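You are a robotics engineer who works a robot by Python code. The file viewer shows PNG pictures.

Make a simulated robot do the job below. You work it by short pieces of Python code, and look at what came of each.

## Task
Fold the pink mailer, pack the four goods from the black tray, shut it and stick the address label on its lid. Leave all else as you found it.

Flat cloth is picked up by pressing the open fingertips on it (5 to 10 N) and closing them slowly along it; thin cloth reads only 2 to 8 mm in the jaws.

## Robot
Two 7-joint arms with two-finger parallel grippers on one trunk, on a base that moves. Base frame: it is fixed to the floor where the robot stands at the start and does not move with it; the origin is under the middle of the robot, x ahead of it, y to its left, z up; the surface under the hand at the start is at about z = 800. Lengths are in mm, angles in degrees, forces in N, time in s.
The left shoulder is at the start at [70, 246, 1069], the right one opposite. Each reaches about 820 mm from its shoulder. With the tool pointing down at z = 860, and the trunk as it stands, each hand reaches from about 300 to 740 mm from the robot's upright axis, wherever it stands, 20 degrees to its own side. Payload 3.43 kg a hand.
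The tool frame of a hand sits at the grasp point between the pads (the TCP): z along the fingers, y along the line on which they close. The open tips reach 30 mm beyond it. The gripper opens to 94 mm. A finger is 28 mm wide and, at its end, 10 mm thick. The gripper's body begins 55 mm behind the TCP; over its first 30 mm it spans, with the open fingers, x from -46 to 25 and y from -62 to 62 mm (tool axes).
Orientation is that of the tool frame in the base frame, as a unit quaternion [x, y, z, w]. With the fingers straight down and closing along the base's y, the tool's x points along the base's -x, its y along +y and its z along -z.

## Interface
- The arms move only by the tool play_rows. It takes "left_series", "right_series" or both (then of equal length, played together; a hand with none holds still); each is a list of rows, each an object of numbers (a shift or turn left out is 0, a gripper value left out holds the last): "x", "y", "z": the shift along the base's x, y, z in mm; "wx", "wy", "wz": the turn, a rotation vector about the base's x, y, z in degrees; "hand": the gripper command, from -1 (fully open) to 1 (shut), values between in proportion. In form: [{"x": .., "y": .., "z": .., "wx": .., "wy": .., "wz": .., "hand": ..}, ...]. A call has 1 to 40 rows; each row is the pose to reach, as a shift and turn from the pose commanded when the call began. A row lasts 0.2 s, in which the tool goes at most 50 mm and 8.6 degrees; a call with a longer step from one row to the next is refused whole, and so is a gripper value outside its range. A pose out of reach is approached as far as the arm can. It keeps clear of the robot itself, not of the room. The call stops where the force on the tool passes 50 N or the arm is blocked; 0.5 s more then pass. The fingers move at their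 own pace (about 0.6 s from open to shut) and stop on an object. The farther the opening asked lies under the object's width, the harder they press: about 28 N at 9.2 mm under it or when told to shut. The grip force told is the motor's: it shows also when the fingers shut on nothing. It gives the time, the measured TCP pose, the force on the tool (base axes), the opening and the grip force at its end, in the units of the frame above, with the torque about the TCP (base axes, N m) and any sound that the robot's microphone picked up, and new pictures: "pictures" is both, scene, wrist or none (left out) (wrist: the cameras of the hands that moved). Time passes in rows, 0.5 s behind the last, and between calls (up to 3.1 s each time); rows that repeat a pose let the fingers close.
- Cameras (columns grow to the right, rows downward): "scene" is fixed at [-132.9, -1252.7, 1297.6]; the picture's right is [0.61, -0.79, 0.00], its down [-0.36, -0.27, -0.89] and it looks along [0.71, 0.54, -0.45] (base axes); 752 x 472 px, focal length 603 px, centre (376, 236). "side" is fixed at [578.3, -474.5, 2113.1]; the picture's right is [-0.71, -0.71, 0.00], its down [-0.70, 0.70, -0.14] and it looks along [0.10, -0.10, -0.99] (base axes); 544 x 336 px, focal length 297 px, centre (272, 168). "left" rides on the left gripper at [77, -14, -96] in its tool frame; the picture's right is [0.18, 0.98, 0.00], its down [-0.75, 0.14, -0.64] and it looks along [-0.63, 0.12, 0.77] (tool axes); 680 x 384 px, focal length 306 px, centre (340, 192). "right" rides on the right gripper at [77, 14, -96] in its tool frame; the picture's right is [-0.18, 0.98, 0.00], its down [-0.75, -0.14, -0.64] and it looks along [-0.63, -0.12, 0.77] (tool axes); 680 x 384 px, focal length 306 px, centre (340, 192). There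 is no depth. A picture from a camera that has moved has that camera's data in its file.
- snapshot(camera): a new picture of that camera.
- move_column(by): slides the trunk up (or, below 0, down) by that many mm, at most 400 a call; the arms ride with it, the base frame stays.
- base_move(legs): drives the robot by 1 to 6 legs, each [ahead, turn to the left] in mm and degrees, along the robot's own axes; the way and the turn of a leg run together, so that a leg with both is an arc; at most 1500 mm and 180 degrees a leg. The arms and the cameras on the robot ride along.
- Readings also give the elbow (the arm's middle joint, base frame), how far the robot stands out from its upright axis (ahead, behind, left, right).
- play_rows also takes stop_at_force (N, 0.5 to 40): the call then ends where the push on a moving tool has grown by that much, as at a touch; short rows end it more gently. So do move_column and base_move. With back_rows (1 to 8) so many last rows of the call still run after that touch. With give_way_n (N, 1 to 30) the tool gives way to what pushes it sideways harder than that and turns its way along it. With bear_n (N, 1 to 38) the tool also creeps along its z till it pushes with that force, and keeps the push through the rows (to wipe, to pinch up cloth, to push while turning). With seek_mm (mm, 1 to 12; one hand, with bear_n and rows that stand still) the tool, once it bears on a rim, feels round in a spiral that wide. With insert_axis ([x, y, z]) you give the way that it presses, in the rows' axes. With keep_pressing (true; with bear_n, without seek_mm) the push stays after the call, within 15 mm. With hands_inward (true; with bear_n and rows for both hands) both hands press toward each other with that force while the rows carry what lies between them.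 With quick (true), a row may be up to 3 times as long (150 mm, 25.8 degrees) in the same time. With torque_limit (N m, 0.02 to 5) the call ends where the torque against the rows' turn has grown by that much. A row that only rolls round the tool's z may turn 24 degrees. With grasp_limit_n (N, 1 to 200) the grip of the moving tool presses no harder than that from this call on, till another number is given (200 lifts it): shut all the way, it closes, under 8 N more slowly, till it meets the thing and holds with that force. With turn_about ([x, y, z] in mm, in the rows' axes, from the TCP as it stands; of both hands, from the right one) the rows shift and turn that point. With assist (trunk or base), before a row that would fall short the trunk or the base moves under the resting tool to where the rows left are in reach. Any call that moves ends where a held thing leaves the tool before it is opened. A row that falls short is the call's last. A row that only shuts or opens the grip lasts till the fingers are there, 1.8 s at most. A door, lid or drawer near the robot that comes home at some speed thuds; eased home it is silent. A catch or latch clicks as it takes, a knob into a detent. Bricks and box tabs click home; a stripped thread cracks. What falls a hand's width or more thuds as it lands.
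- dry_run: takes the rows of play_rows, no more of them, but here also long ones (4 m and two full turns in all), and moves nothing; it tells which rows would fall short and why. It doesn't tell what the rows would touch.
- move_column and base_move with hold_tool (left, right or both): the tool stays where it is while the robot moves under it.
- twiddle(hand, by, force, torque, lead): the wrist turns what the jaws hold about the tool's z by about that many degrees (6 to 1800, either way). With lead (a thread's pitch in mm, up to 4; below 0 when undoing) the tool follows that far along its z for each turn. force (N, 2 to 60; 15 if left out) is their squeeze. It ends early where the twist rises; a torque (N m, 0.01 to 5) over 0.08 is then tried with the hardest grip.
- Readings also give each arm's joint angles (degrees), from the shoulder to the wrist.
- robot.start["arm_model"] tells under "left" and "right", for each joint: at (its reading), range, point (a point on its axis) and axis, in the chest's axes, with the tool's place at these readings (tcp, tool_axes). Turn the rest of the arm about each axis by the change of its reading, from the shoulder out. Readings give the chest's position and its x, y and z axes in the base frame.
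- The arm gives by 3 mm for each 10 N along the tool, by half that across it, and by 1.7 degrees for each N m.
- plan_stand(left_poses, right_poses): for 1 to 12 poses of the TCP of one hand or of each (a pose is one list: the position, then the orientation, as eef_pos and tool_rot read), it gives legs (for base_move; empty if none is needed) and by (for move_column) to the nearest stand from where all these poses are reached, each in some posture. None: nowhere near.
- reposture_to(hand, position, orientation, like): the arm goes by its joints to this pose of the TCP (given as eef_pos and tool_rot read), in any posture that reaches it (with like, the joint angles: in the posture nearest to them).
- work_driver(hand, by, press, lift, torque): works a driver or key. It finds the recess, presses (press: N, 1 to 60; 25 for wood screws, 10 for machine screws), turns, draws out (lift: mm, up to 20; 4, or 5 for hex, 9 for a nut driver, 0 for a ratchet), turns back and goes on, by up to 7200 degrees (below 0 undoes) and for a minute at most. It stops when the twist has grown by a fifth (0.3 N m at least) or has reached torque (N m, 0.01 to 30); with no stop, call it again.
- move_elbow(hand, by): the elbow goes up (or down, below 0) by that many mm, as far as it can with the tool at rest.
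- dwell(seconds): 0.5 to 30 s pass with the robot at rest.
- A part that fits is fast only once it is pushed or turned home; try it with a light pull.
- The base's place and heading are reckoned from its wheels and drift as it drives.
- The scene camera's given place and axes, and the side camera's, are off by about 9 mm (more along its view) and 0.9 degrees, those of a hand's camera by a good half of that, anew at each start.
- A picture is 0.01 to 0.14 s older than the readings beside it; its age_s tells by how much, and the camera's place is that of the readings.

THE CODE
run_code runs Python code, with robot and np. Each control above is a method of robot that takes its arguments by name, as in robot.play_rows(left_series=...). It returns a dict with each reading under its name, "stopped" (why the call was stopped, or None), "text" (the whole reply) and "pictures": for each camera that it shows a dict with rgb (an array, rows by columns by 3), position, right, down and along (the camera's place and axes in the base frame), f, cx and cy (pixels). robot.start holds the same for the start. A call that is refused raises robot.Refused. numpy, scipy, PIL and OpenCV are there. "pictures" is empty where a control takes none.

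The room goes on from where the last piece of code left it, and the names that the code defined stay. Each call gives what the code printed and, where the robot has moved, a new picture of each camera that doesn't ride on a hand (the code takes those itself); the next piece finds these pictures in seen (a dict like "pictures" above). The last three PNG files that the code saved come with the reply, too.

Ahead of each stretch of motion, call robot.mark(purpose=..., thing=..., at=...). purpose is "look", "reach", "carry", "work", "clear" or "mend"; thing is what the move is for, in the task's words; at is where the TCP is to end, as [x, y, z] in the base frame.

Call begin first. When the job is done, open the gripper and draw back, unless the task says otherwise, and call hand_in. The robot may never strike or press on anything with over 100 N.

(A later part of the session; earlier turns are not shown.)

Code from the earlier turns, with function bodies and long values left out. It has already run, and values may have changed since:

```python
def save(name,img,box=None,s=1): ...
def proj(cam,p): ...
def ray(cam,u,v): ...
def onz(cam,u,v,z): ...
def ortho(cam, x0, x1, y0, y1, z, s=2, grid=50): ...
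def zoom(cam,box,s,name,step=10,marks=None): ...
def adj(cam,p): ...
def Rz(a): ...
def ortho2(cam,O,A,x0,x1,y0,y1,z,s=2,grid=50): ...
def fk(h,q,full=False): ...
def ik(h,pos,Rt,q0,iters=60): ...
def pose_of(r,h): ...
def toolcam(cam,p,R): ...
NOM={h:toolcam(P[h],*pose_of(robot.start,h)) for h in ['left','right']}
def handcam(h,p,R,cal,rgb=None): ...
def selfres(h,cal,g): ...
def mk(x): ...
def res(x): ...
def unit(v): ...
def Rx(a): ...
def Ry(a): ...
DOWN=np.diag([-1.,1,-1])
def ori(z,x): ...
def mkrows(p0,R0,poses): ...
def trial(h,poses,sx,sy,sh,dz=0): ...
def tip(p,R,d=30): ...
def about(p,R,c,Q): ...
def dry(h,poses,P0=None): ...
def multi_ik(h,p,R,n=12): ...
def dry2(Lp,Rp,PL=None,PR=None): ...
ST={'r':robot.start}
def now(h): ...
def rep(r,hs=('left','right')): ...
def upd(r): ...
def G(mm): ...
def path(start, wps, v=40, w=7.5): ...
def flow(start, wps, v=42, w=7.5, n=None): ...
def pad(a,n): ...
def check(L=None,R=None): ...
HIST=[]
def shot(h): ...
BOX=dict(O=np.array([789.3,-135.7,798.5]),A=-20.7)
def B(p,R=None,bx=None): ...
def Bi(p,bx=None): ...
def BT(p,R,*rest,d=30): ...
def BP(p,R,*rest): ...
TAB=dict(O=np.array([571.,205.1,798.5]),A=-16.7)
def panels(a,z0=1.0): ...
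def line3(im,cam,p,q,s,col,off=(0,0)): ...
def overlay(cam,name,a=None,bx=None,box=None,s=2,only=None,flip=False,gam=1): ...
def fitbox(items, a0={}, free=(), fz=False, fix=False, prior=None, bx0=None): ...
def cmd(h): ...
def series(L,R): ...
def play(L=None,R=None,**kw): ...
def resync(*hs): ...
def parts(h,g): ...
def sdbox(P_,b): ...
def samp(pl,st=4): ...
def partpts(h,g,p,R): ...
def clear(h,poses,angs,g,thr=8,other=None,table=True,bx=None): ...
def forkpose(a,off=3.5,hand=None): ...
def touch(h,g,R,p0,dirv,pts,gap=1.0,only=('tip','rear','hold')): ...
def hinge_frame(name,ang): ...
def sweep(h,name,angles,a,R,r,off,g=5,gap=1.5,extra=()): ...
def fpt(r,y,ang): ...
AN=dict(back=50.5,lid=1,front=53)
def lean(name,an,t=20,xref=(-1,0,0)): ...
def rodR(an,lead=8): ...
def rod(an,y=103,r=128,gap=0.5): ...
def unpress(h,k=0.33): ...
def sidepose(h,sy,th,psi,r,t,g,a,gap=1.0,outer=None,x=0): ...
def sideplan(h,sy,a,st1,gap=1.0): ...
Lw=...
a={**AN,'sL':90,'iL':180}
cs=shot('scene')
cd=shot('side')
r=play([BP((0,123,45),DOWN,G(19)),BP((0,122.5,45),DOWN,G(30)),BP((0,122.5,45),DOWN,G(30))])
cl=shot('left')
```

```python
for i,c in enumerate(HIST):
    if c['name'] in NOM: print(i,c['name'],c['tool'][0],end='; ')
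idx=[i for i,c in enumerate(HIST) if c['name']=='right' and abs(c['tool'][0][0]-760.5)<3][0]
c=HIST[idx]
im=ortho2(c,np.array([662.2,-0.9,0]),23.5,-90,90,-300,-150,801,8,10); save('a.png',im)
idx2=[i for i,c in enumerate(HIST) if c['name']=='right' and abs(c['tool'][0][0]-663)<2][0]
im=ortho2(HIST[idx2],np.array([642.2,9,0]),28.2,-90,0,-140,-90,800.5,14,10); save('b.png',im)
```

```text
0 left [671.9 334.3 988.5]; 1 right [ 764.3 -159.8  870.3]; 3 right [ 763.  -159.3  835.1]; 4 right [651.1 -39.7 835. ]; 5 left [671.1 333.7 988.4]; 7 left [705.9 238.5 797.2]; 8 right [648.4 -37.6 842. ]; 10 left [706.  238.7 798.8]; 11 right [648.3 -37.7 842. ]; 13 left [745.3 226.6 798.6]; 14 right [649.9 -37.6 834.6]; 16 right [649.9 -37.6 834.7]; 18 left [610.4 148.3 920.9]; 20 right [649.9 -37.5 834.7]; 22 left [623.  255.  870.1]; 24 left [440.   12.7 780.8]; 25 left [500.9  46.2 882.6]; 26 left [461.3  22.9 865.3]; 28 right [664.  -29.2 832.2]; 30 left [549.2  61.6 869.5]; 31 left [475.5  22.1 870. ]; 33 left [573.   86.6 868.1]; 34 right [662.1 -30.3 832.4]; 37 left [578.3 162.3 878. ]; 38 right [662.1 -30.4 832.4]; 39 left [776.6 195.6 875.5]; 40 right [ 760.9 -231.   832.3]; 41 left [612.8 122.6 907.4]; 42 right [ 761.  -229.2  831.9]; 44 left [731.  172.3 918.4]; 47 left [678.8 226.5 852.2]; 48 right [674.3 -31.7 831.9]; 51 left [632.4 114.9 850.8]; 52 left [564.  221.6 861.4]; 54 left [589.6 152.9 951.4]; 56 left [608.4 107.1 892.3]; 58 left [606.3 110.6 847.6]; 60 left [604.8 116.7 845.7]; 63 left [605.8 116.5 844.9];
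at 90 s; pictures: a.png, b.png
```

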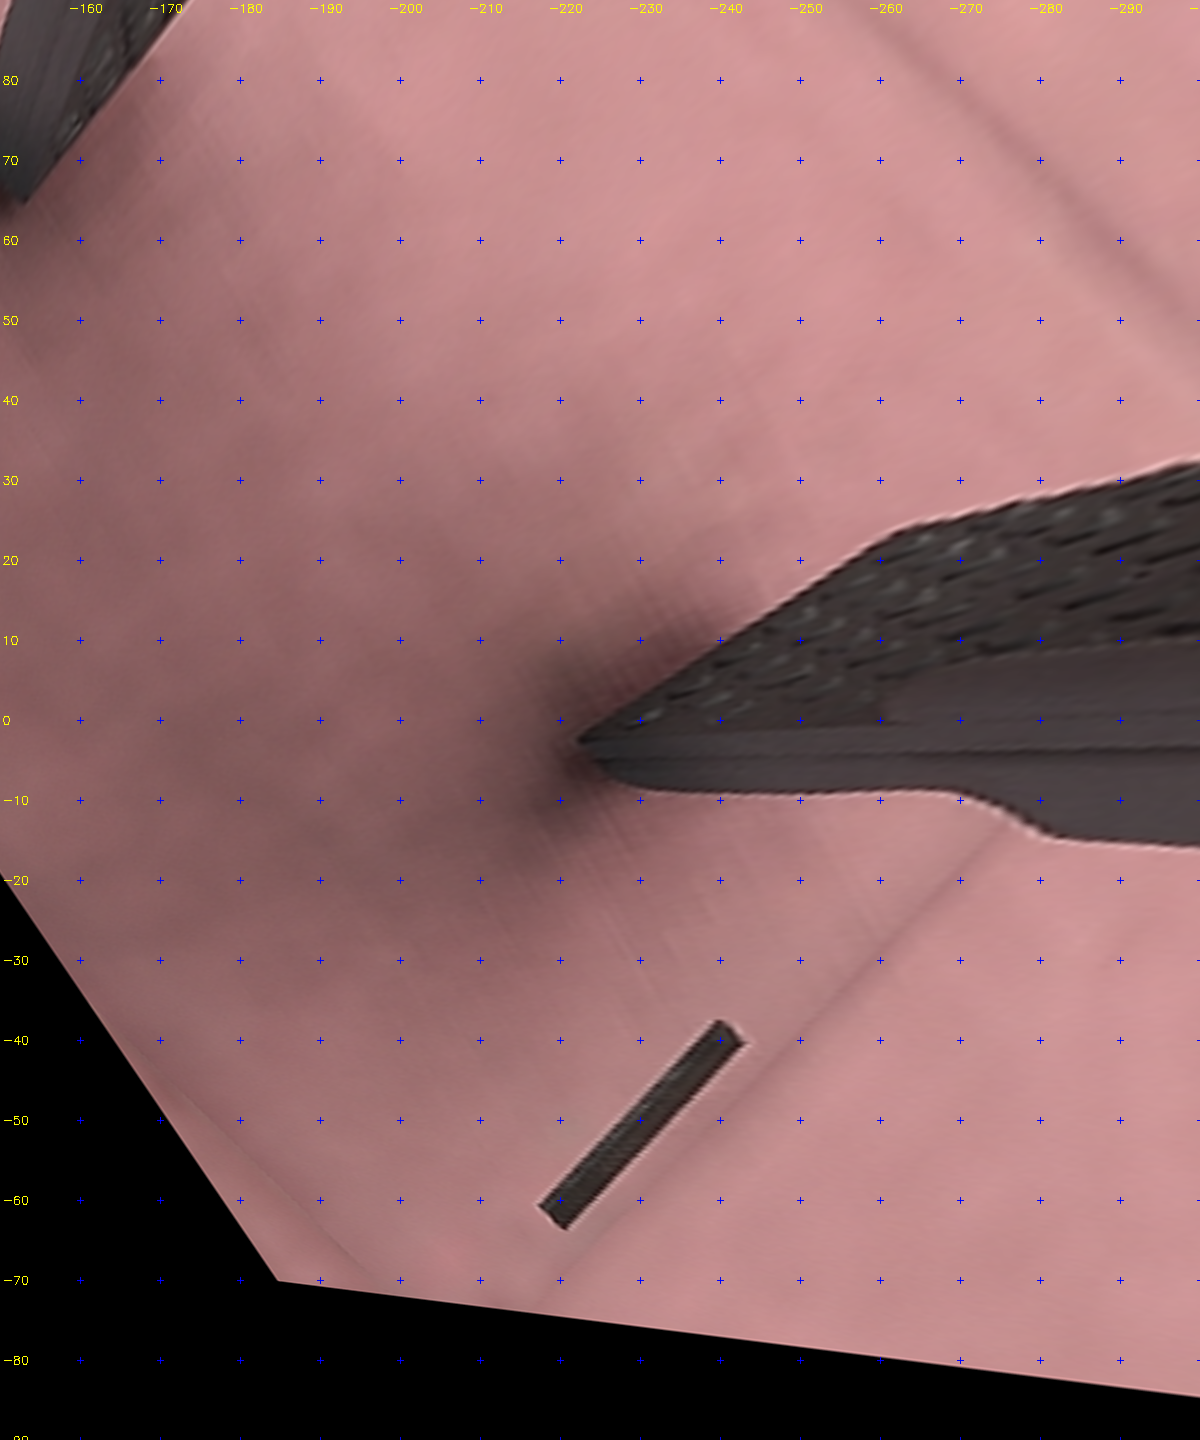

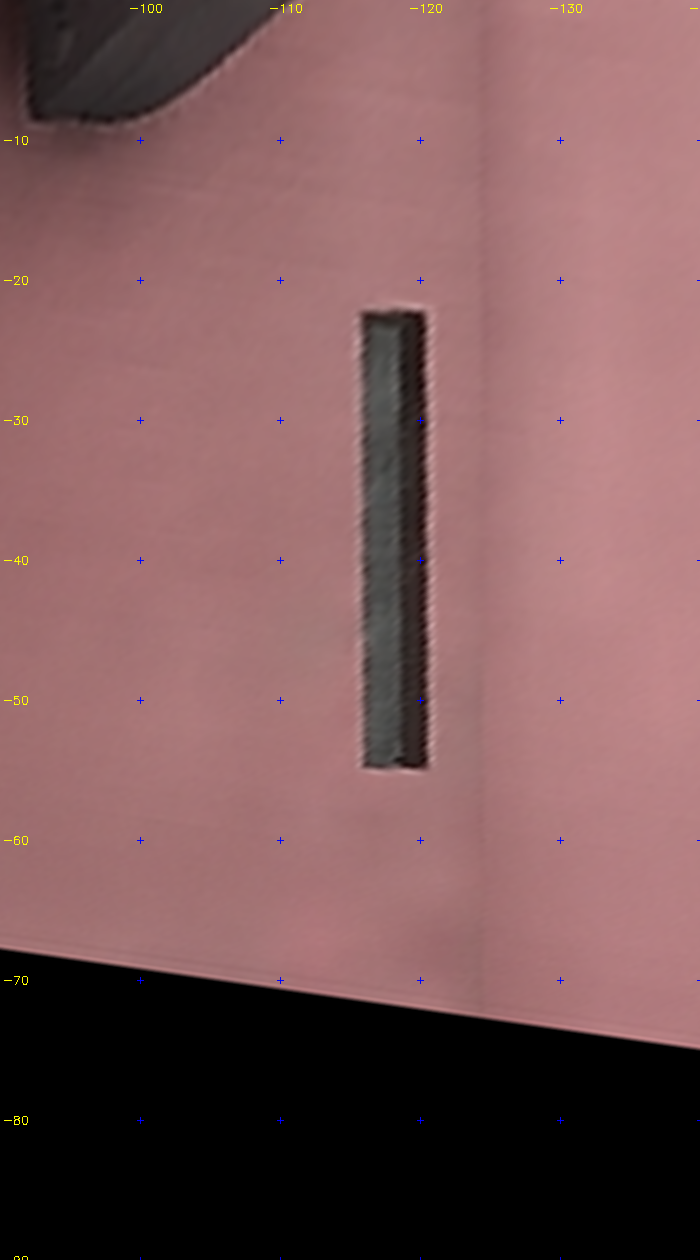

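```python
im=ortho2(HIST[40],np.array([662.2,-0.9,0]),23.5,-85,85,-300,-150,801.5,8,10); 
im=(255*np.clip((im/255.-0.2)*1.6,0,1)).astype(np.uint8); save('a.png',im)
overlay(HIST[52],'b.png',None,box=(540,80,660,190),s=10)
overlay(HIST[54],'c.png',None,box=(220,0,300,120),s=10)
```

```text
at 90 s; pictures: a.png, b.png, c.png
```

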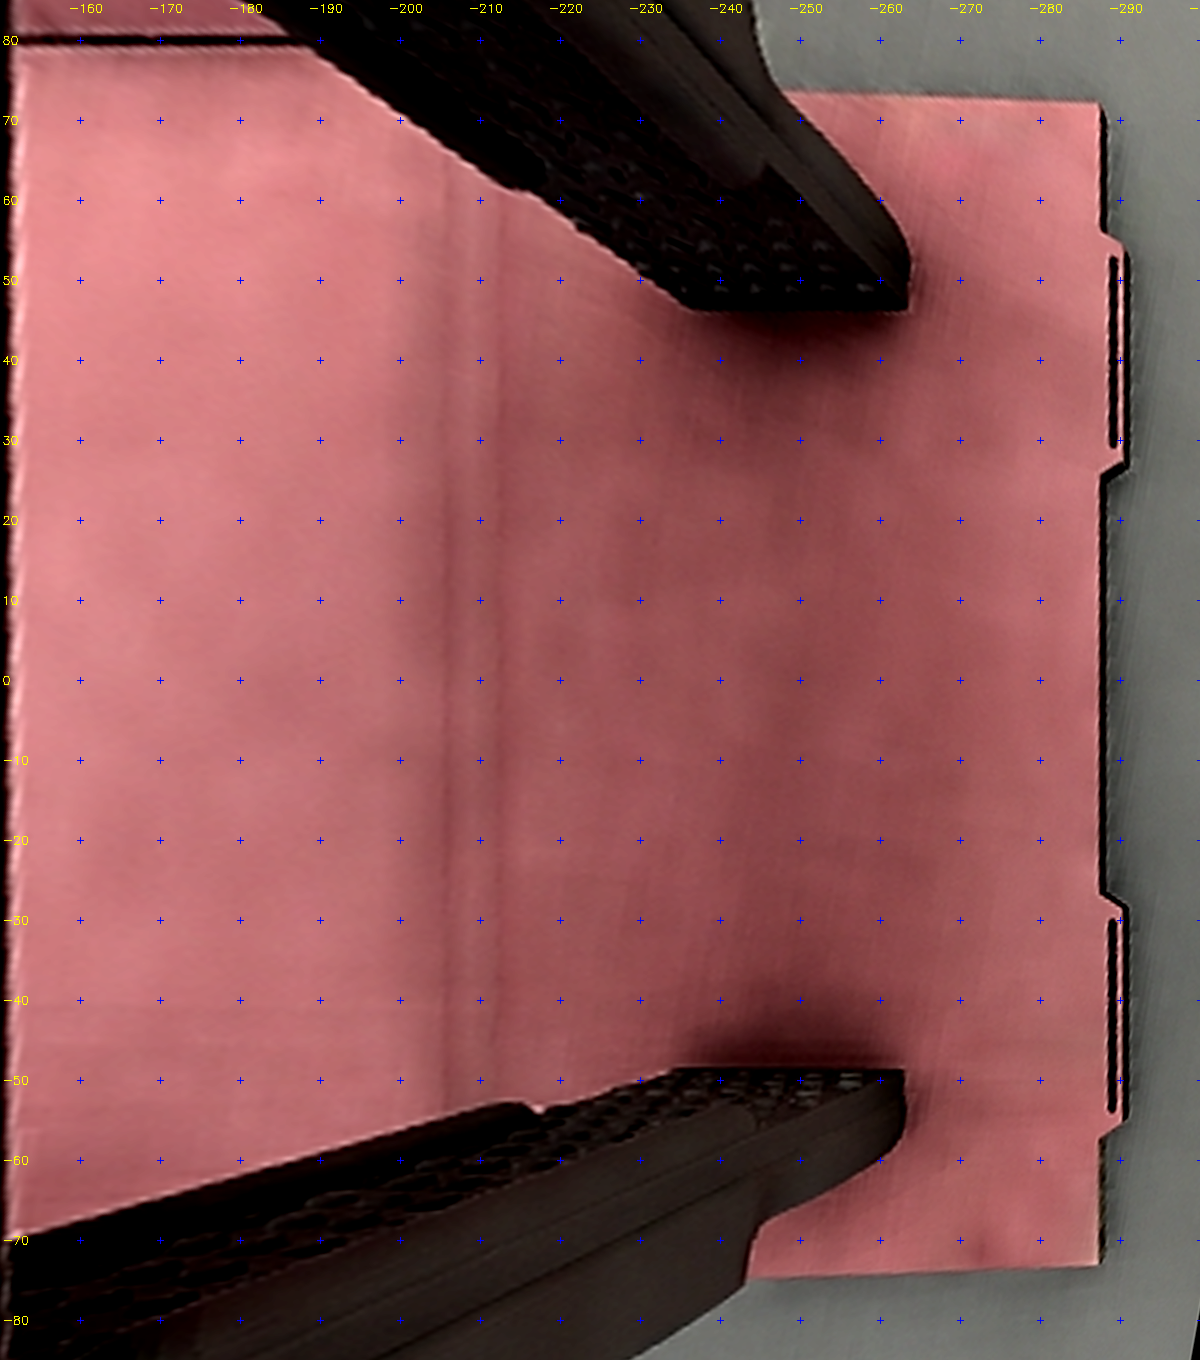

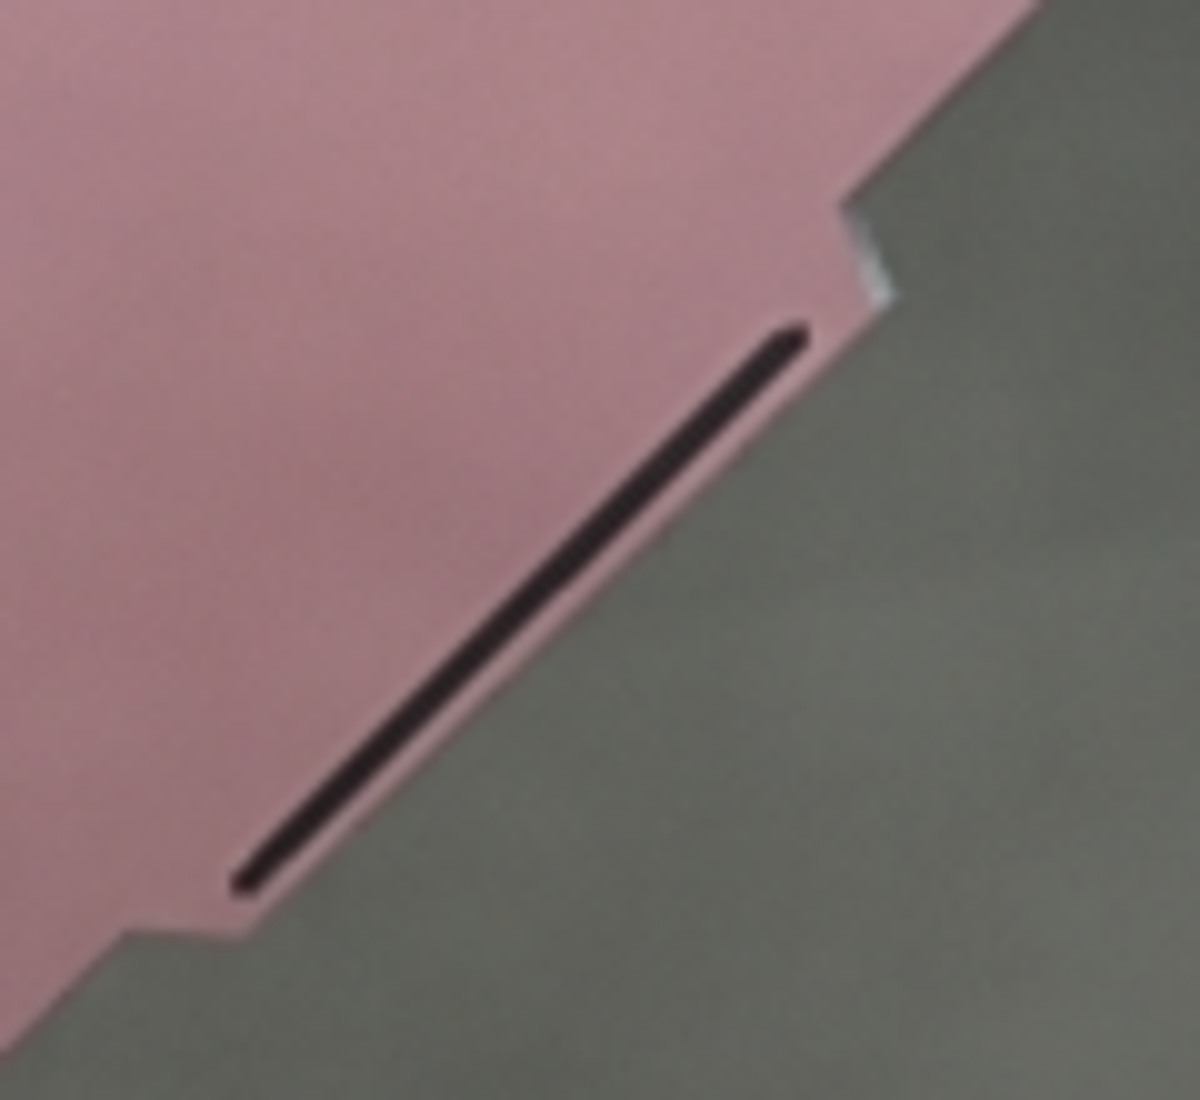

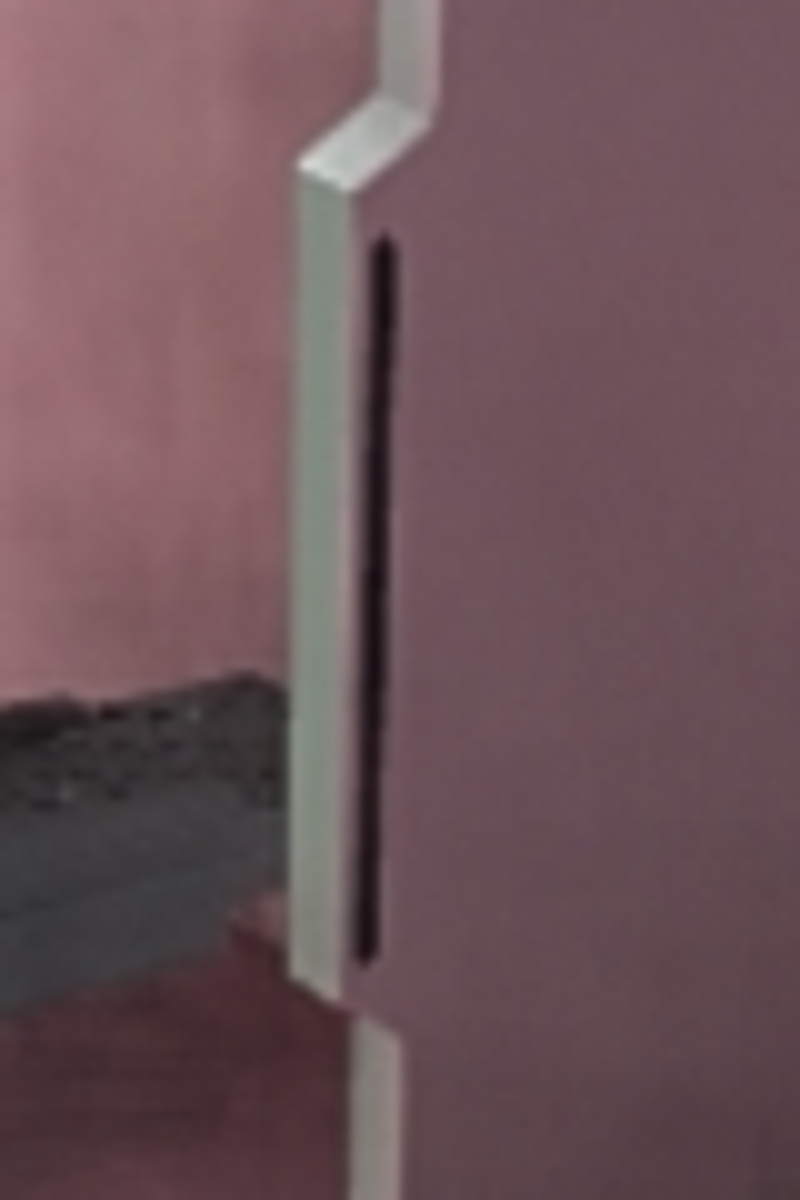

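```python
robot.mark(purpose='mend',thing='pink mailer, left wall tabs',at=B((0,123.3,40)).tolist())
r=play([BP((0,123,50),DOWN,G(30)),BP((0,123.3,54),DOWN,G(24)),BP((0,123.3,54),DOWN,1.0),BP((0,123.3,54),DOWN,1.0)],grasp_limit_n=12)
Lw=[BP((0,123.3,z),DOWN,1.0) for z in (52,50,48,46,44,42,40)]
r=play(Lw); print(r['text'])
cl=shot('left'); overlay(cl,'a.png',None,gam=0.7); overlay(cl,'b.png',None,box=(280,0,460,140),s=8,gam=0.6)
```

```text
left miss [1.7 0.  0.1] [ 0.  -0.2  0.1]
t 92.1 stopped: None
  left p [606.6, 116.7, 854.1] F [-1.1, 0.1, 0.6] M [0.05, -0.16, -0.01] gap 13.3 11.1 q [137.9, -7.0, 14.6, 93.8, 6.7, -51.2, 58.1]
  * left joints allow a turn about the tool's z of: [280.0, -50.0]
left miss [0.4 1.1 6.4] [ 0.  -0.2 -0. ]
t 93.9 stopped: None
  left p [605.3, 117.8, 846.4] F [-1.0, 1.3, 15.8] M [0.05, 0.04, -0.02] gap 13.9 12.6 q [136.6, -7.2, 14.3, 93.3, 6.4, -50.4, 57.8]
  * left joints allow a turn about the tool's z of: [280.0, -50.0]
clock: 93.9
left_eef_pos: [605.3, 117.8, 846.4]
left_tool_rot: [-0.21, 0.978, 0.0, 0.002]
left_force: [-1.0, 1.3, 15.8]
left_moment: [0.05, 0.04, -0.02]
left_finger_gap: 13.9
left_finger_force: 12.6
left_joint angles: [136.6, -7.2, 14.3, 93.3, 6.4, -50.4, 57.8]
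left_elbow: [373.2, 200.0, 1259.8]
right_eef_pos: [672.5, -29.9, 832.6]
right_tool_rot: [0.834, -0.552, 0.002, 0.0]
right_force: [2.9, -6.7, 27.3]
right_still pressing with: 28
right_moment: [-0.25, 0.33, 0.07]
right_finger_gap: 94.0
right_finger_force: 0.1
right_joint angles: [112.2, -2.9, 38.5, 61.7, -19.1, -73.3, -52.3]
right_elbow: [428.2, -213.1, 1158.2]
left joints allow a turn about the tool's z of: [280.0, -50.0]
trunk travel left (down, up): [-649.0, 191.0]
robot x, y, heading: [84.5, -0.2, -0.2]
stands out: [650.0, 272.0, 309.0, 311.0]
chest position: [81.0, -0.3, 1068.9]
chest axes: [[1.0, -0.0011, 0.0045], [0.0011, 1.0, 0.0009], [-0.0045, -0.0009, 1.0]]
at 94 s; pictures: scene, side, a.png, b.png
```

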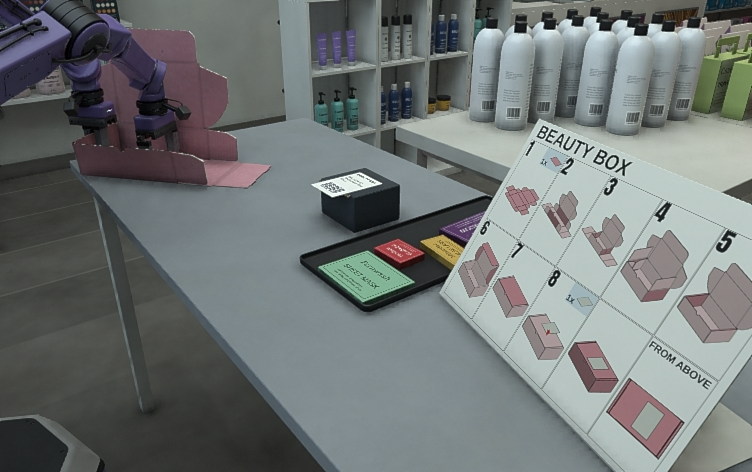

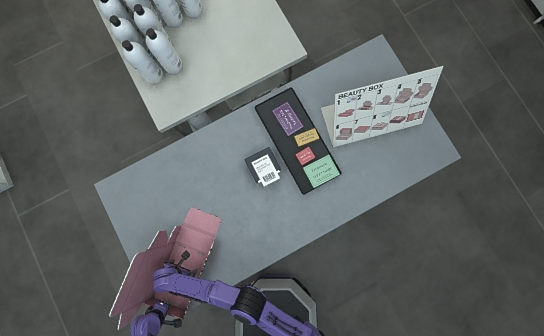

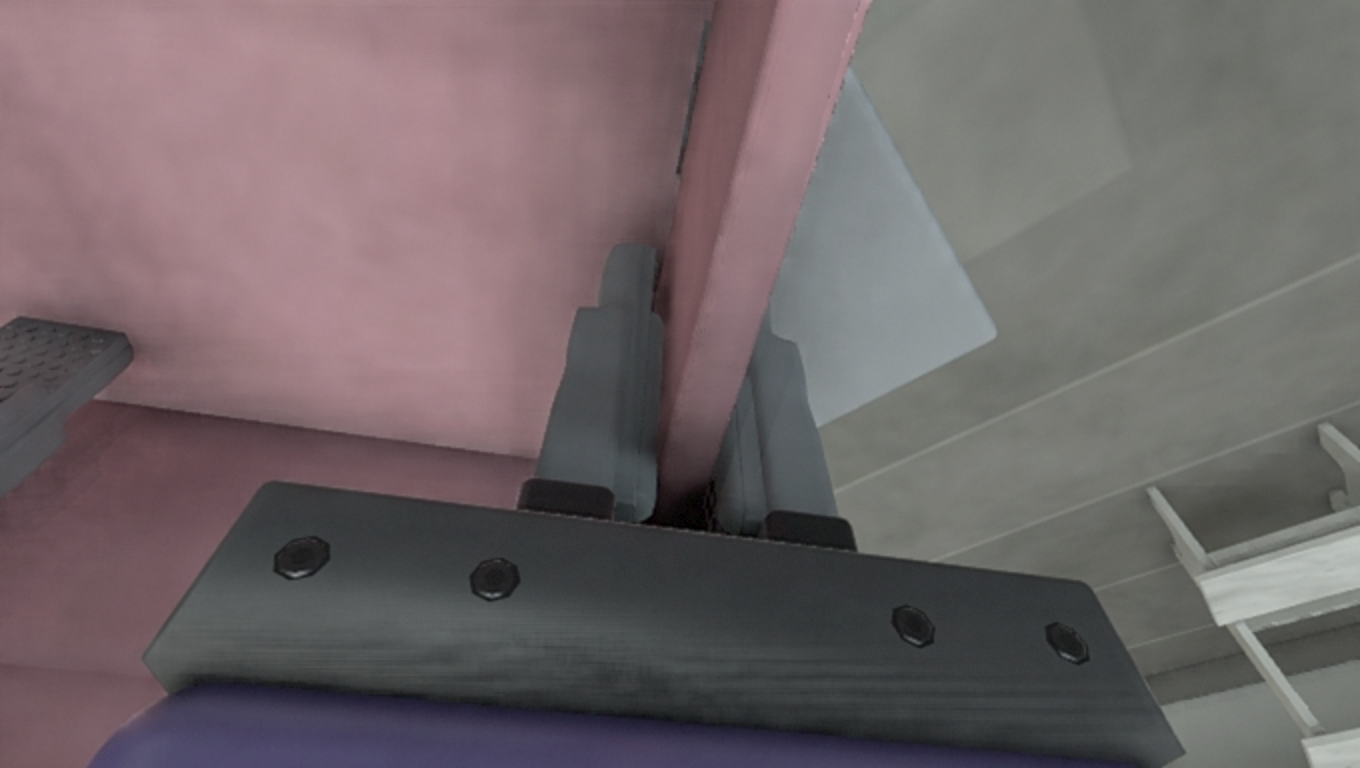

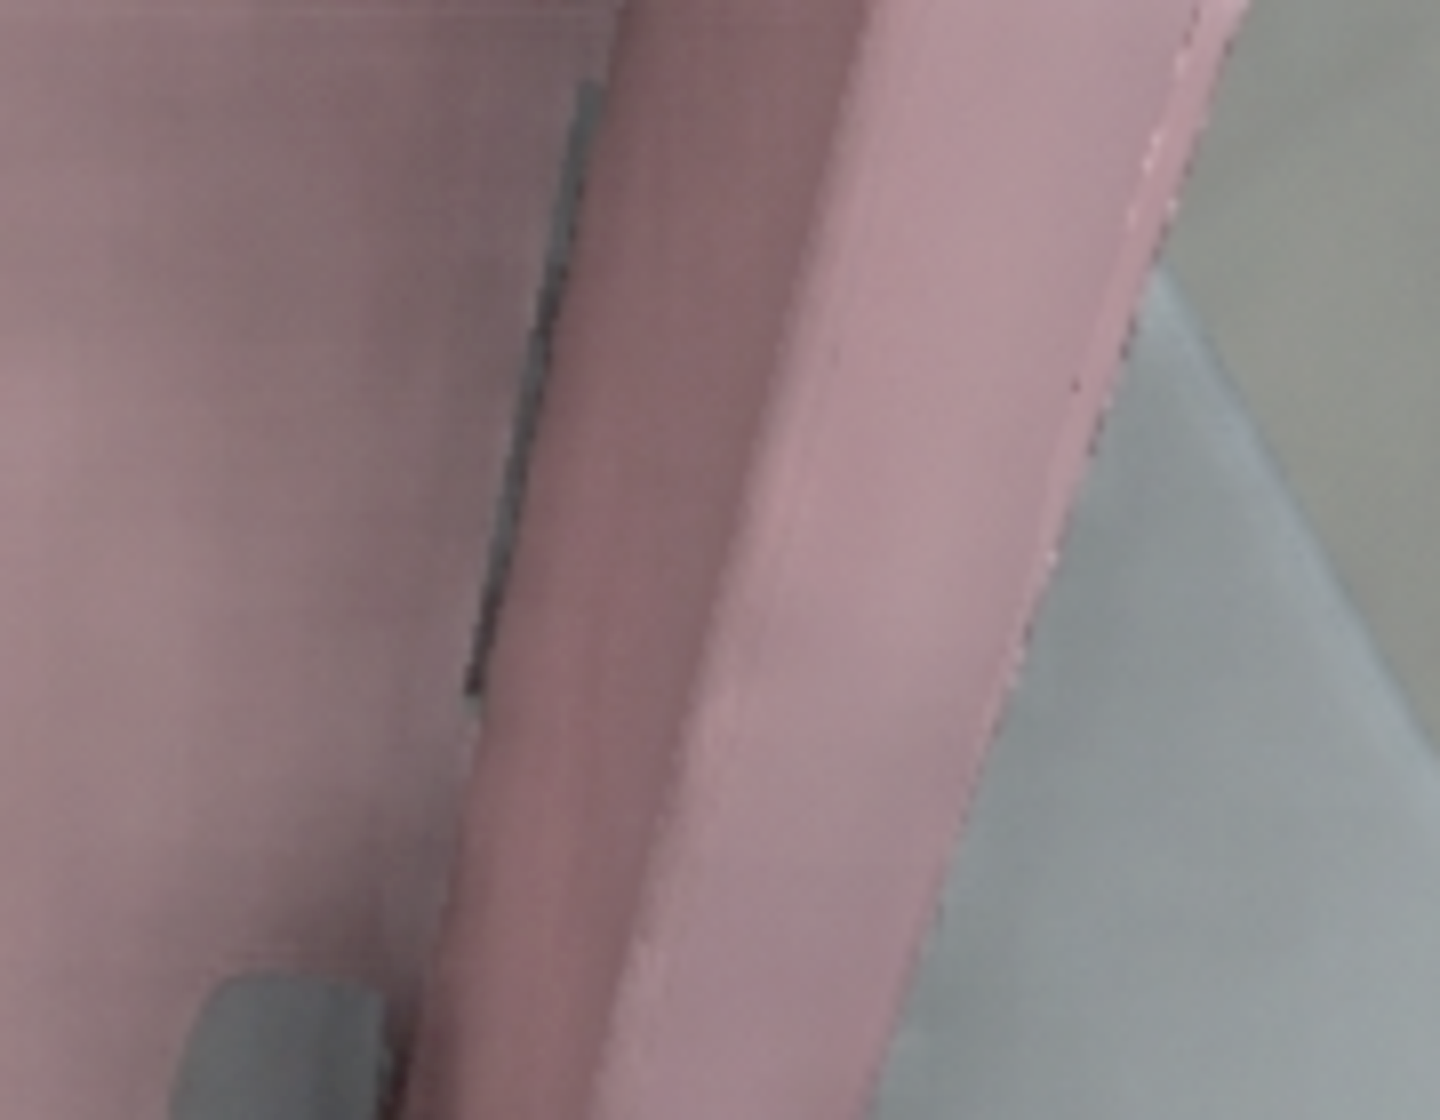

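```python
r=play([BP((0,123.3,40),DOWN,G(17)),BP((0,123.3,41),DOWN,G(21)),BP((0,123.3,42),DOWN,G(26)),BP((0,123.3,42),DOWN,G(26))]); print([l for l in r['text'].split('\n') if 'force' in l or 'sound' in l])
cl=shot('left'); overlay(cl,'a.png',None,gam=0.7); overlay(cl,'b.png',None,box=(280,0,460,140),s=8,gam=0.6)
```

```text
left miss [0.2 0.2 0.5] [ 0.2 -0.2  0.2]
t 95.1 stopped: None
  left p [605.1, 116.9, 842.5] F [-1.0, -0.4, 0.8] M [0.0, -0.01, 0.02] gap 25.8 0.0 q [136.4, -7.6, 14.3, 93.7, 6.3, -49.5, 58.0]
  * left joints allow a turn about the tool's z of: [280.0, -50.0]
['left_force: [-1.0, -0.4, 0.8]', 'left_finger_force: 0.0', 'right_force: [1.1, -7.1, 27.5]', 'right_finger_force: 0.0']
at 95 s; pictures: scene, side, a.png, b.png
```

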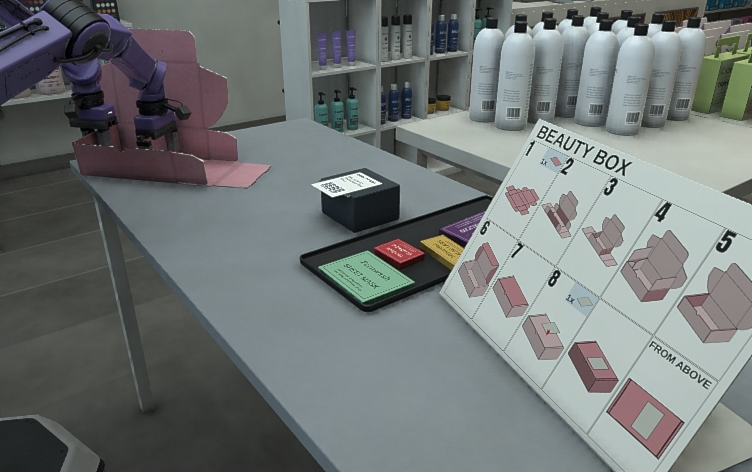

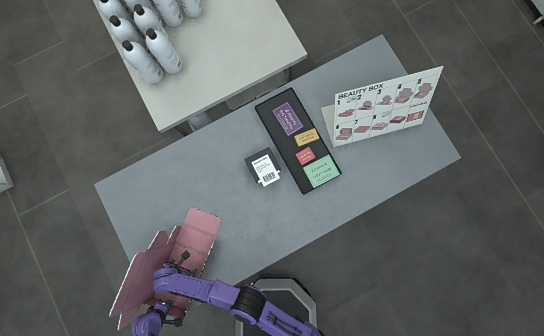

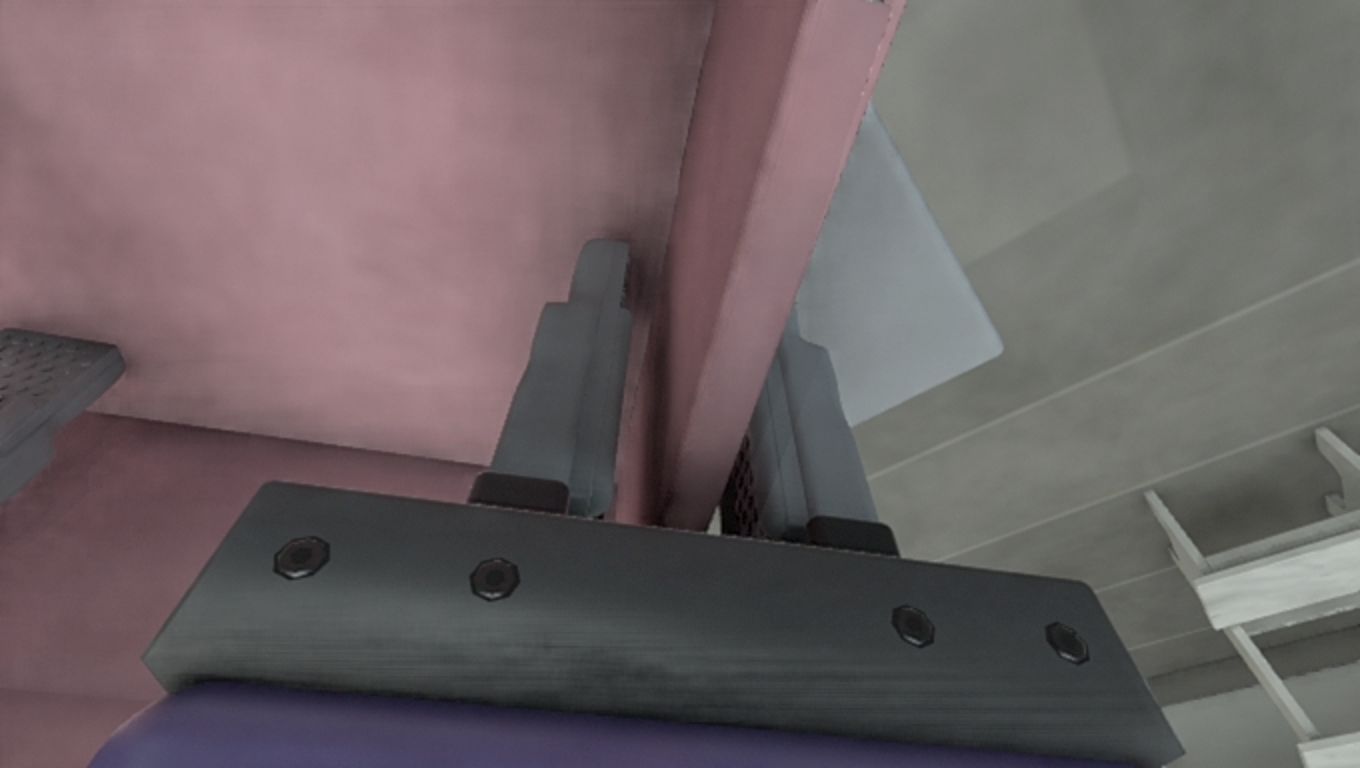

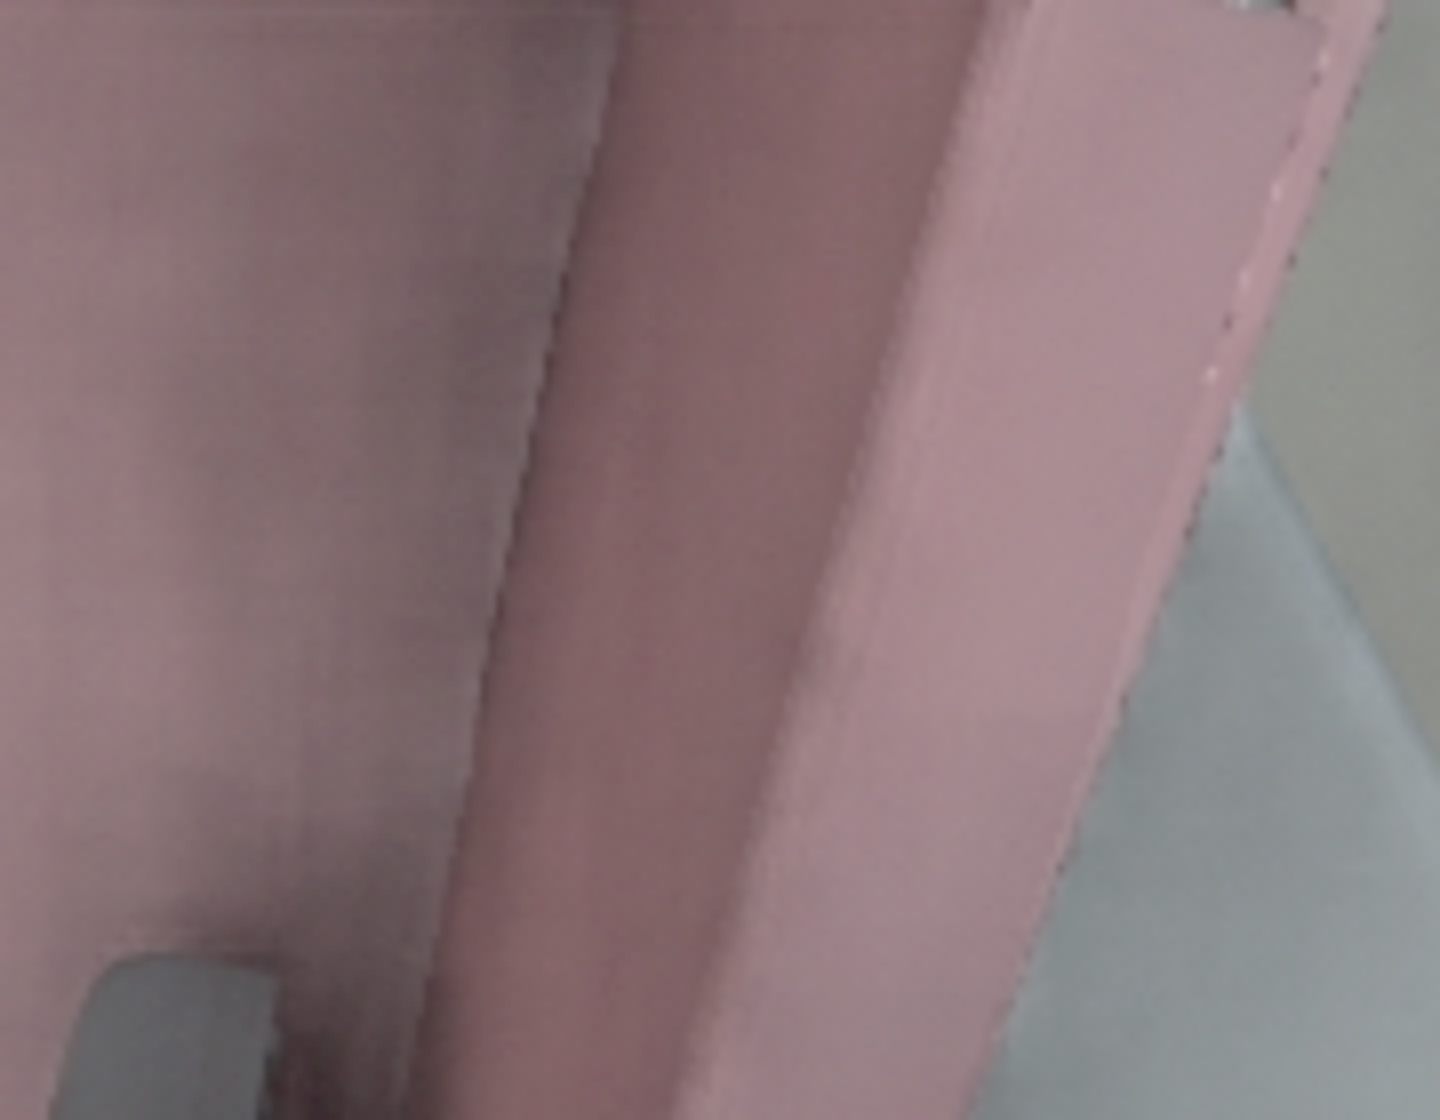

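```python
AN.update(sL=90,iL=180,eFL=90,eBL=90,front=84,back=85)
robot.mark(purpose='reach',thing='pink mailer, left wall',at=B((0,123.3,43)).tolist())
r=play([BP((0,123.3,46),DOWN,G(22)),BP((0,123.3,48),DOWN,1.0),BP((0,123.3,48),DOWN,1.0)]+[BP((0,123.3,z),DOWN,1.0) for z in (46,43,40,37,35.5)],grasp_limit_n=19)
cl=shot('left'); overlay(cl,'b.png',None,box=(280,0,460,140),s=6,gam=0.6)
cs=shot('scene'); overlay(cs,'a.png',AN,box=(0,0,300,220),s=5)
BOX2=dict(O=B((125,-430,0),bx=TAB),A=TAB['A'])
p,R=now('left'); pb=Bi(p); Rb=Rz(BOX['A']).T@R; print(pb)
N=14; bxs=[dict(BOX)]*6
for k in range(1,N+1):
    u=k/N; u=0.4*u+0.6*(3*u*u-2*u**3); bxs.append(dict(O=BOX['O']*(1-u)+BOX2['O']*u,A=BOX['A']*(1-u)+BOX2['A']*u))
pgL=np.array([pb[0],pb[1],pb[2]])
Lw=[B(pgL+[0,0,dz],DOWN,bx=b_)+(1.0,) for b_,dz in zip(bxs,[-3,0,1,1,1,2]+[3]*(N-2)+[2,0])]
unpress('right'); p,R=now('right')
Rpre=B(*tip((-118,-178,100),lean('eFR',-8,18)),bx=BOX2)
Rw=flow(cmd('right'),[(p+[0,0,60],R,-1),(p+[-25,-20,122],Rz(-15)@R,G(60)),((520,-230,950),Rz(45)@DOWN,G(20)),Rpre+(G(5),)],v=42,w=8.2)
print(len(Rw))
for k in range(2,len(Rw),2):
    b_=bxs[min(k,len(bxs)-1)]; clear('right',[Rw[k]],AN,94,thr=14,bx=b_,other=partpts('left',13,*Lw[min(k,len(Lw)-1)][:2]))
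check(Lw,Rw)
```

```text
left miss [1.4 1.6 8.2] [ 0.3 -0.8 -0. ]
t 97.5 stopped: None
  left p [606.3, 118.3, 843.7] F [-3.5, 2.2, 20.6] M [0.15, 0.0, -0.07] gap 13.3 17.2 q [136.5, -7.8, 14.1, 93.5, 6.2, -49.4, 57.7]
  * left joints allow a turn about the tool's z of: [280.0, -50.0]
[  1.9 124.2  43.7]
22
right clear: {}
right clear: {}
right clear: {}
right clear: {}
right clear: {}
right clear: {}
right clear: {}
right clear: {}
right clear: {}
right clear: {}
dry 20 22 right hand would fall short: row 19, 20, 21, 22 (row 19: joint 4 at its end (1 is at the shoulder); short by 13.0 mm and 4.0 degrees; the last pose is in reach with the trunk moved by -150.0 mm; with assist the robot looks for a place from which the rows are in reach)
at 98 s; pictures: scene, side, b.png, a.png
```

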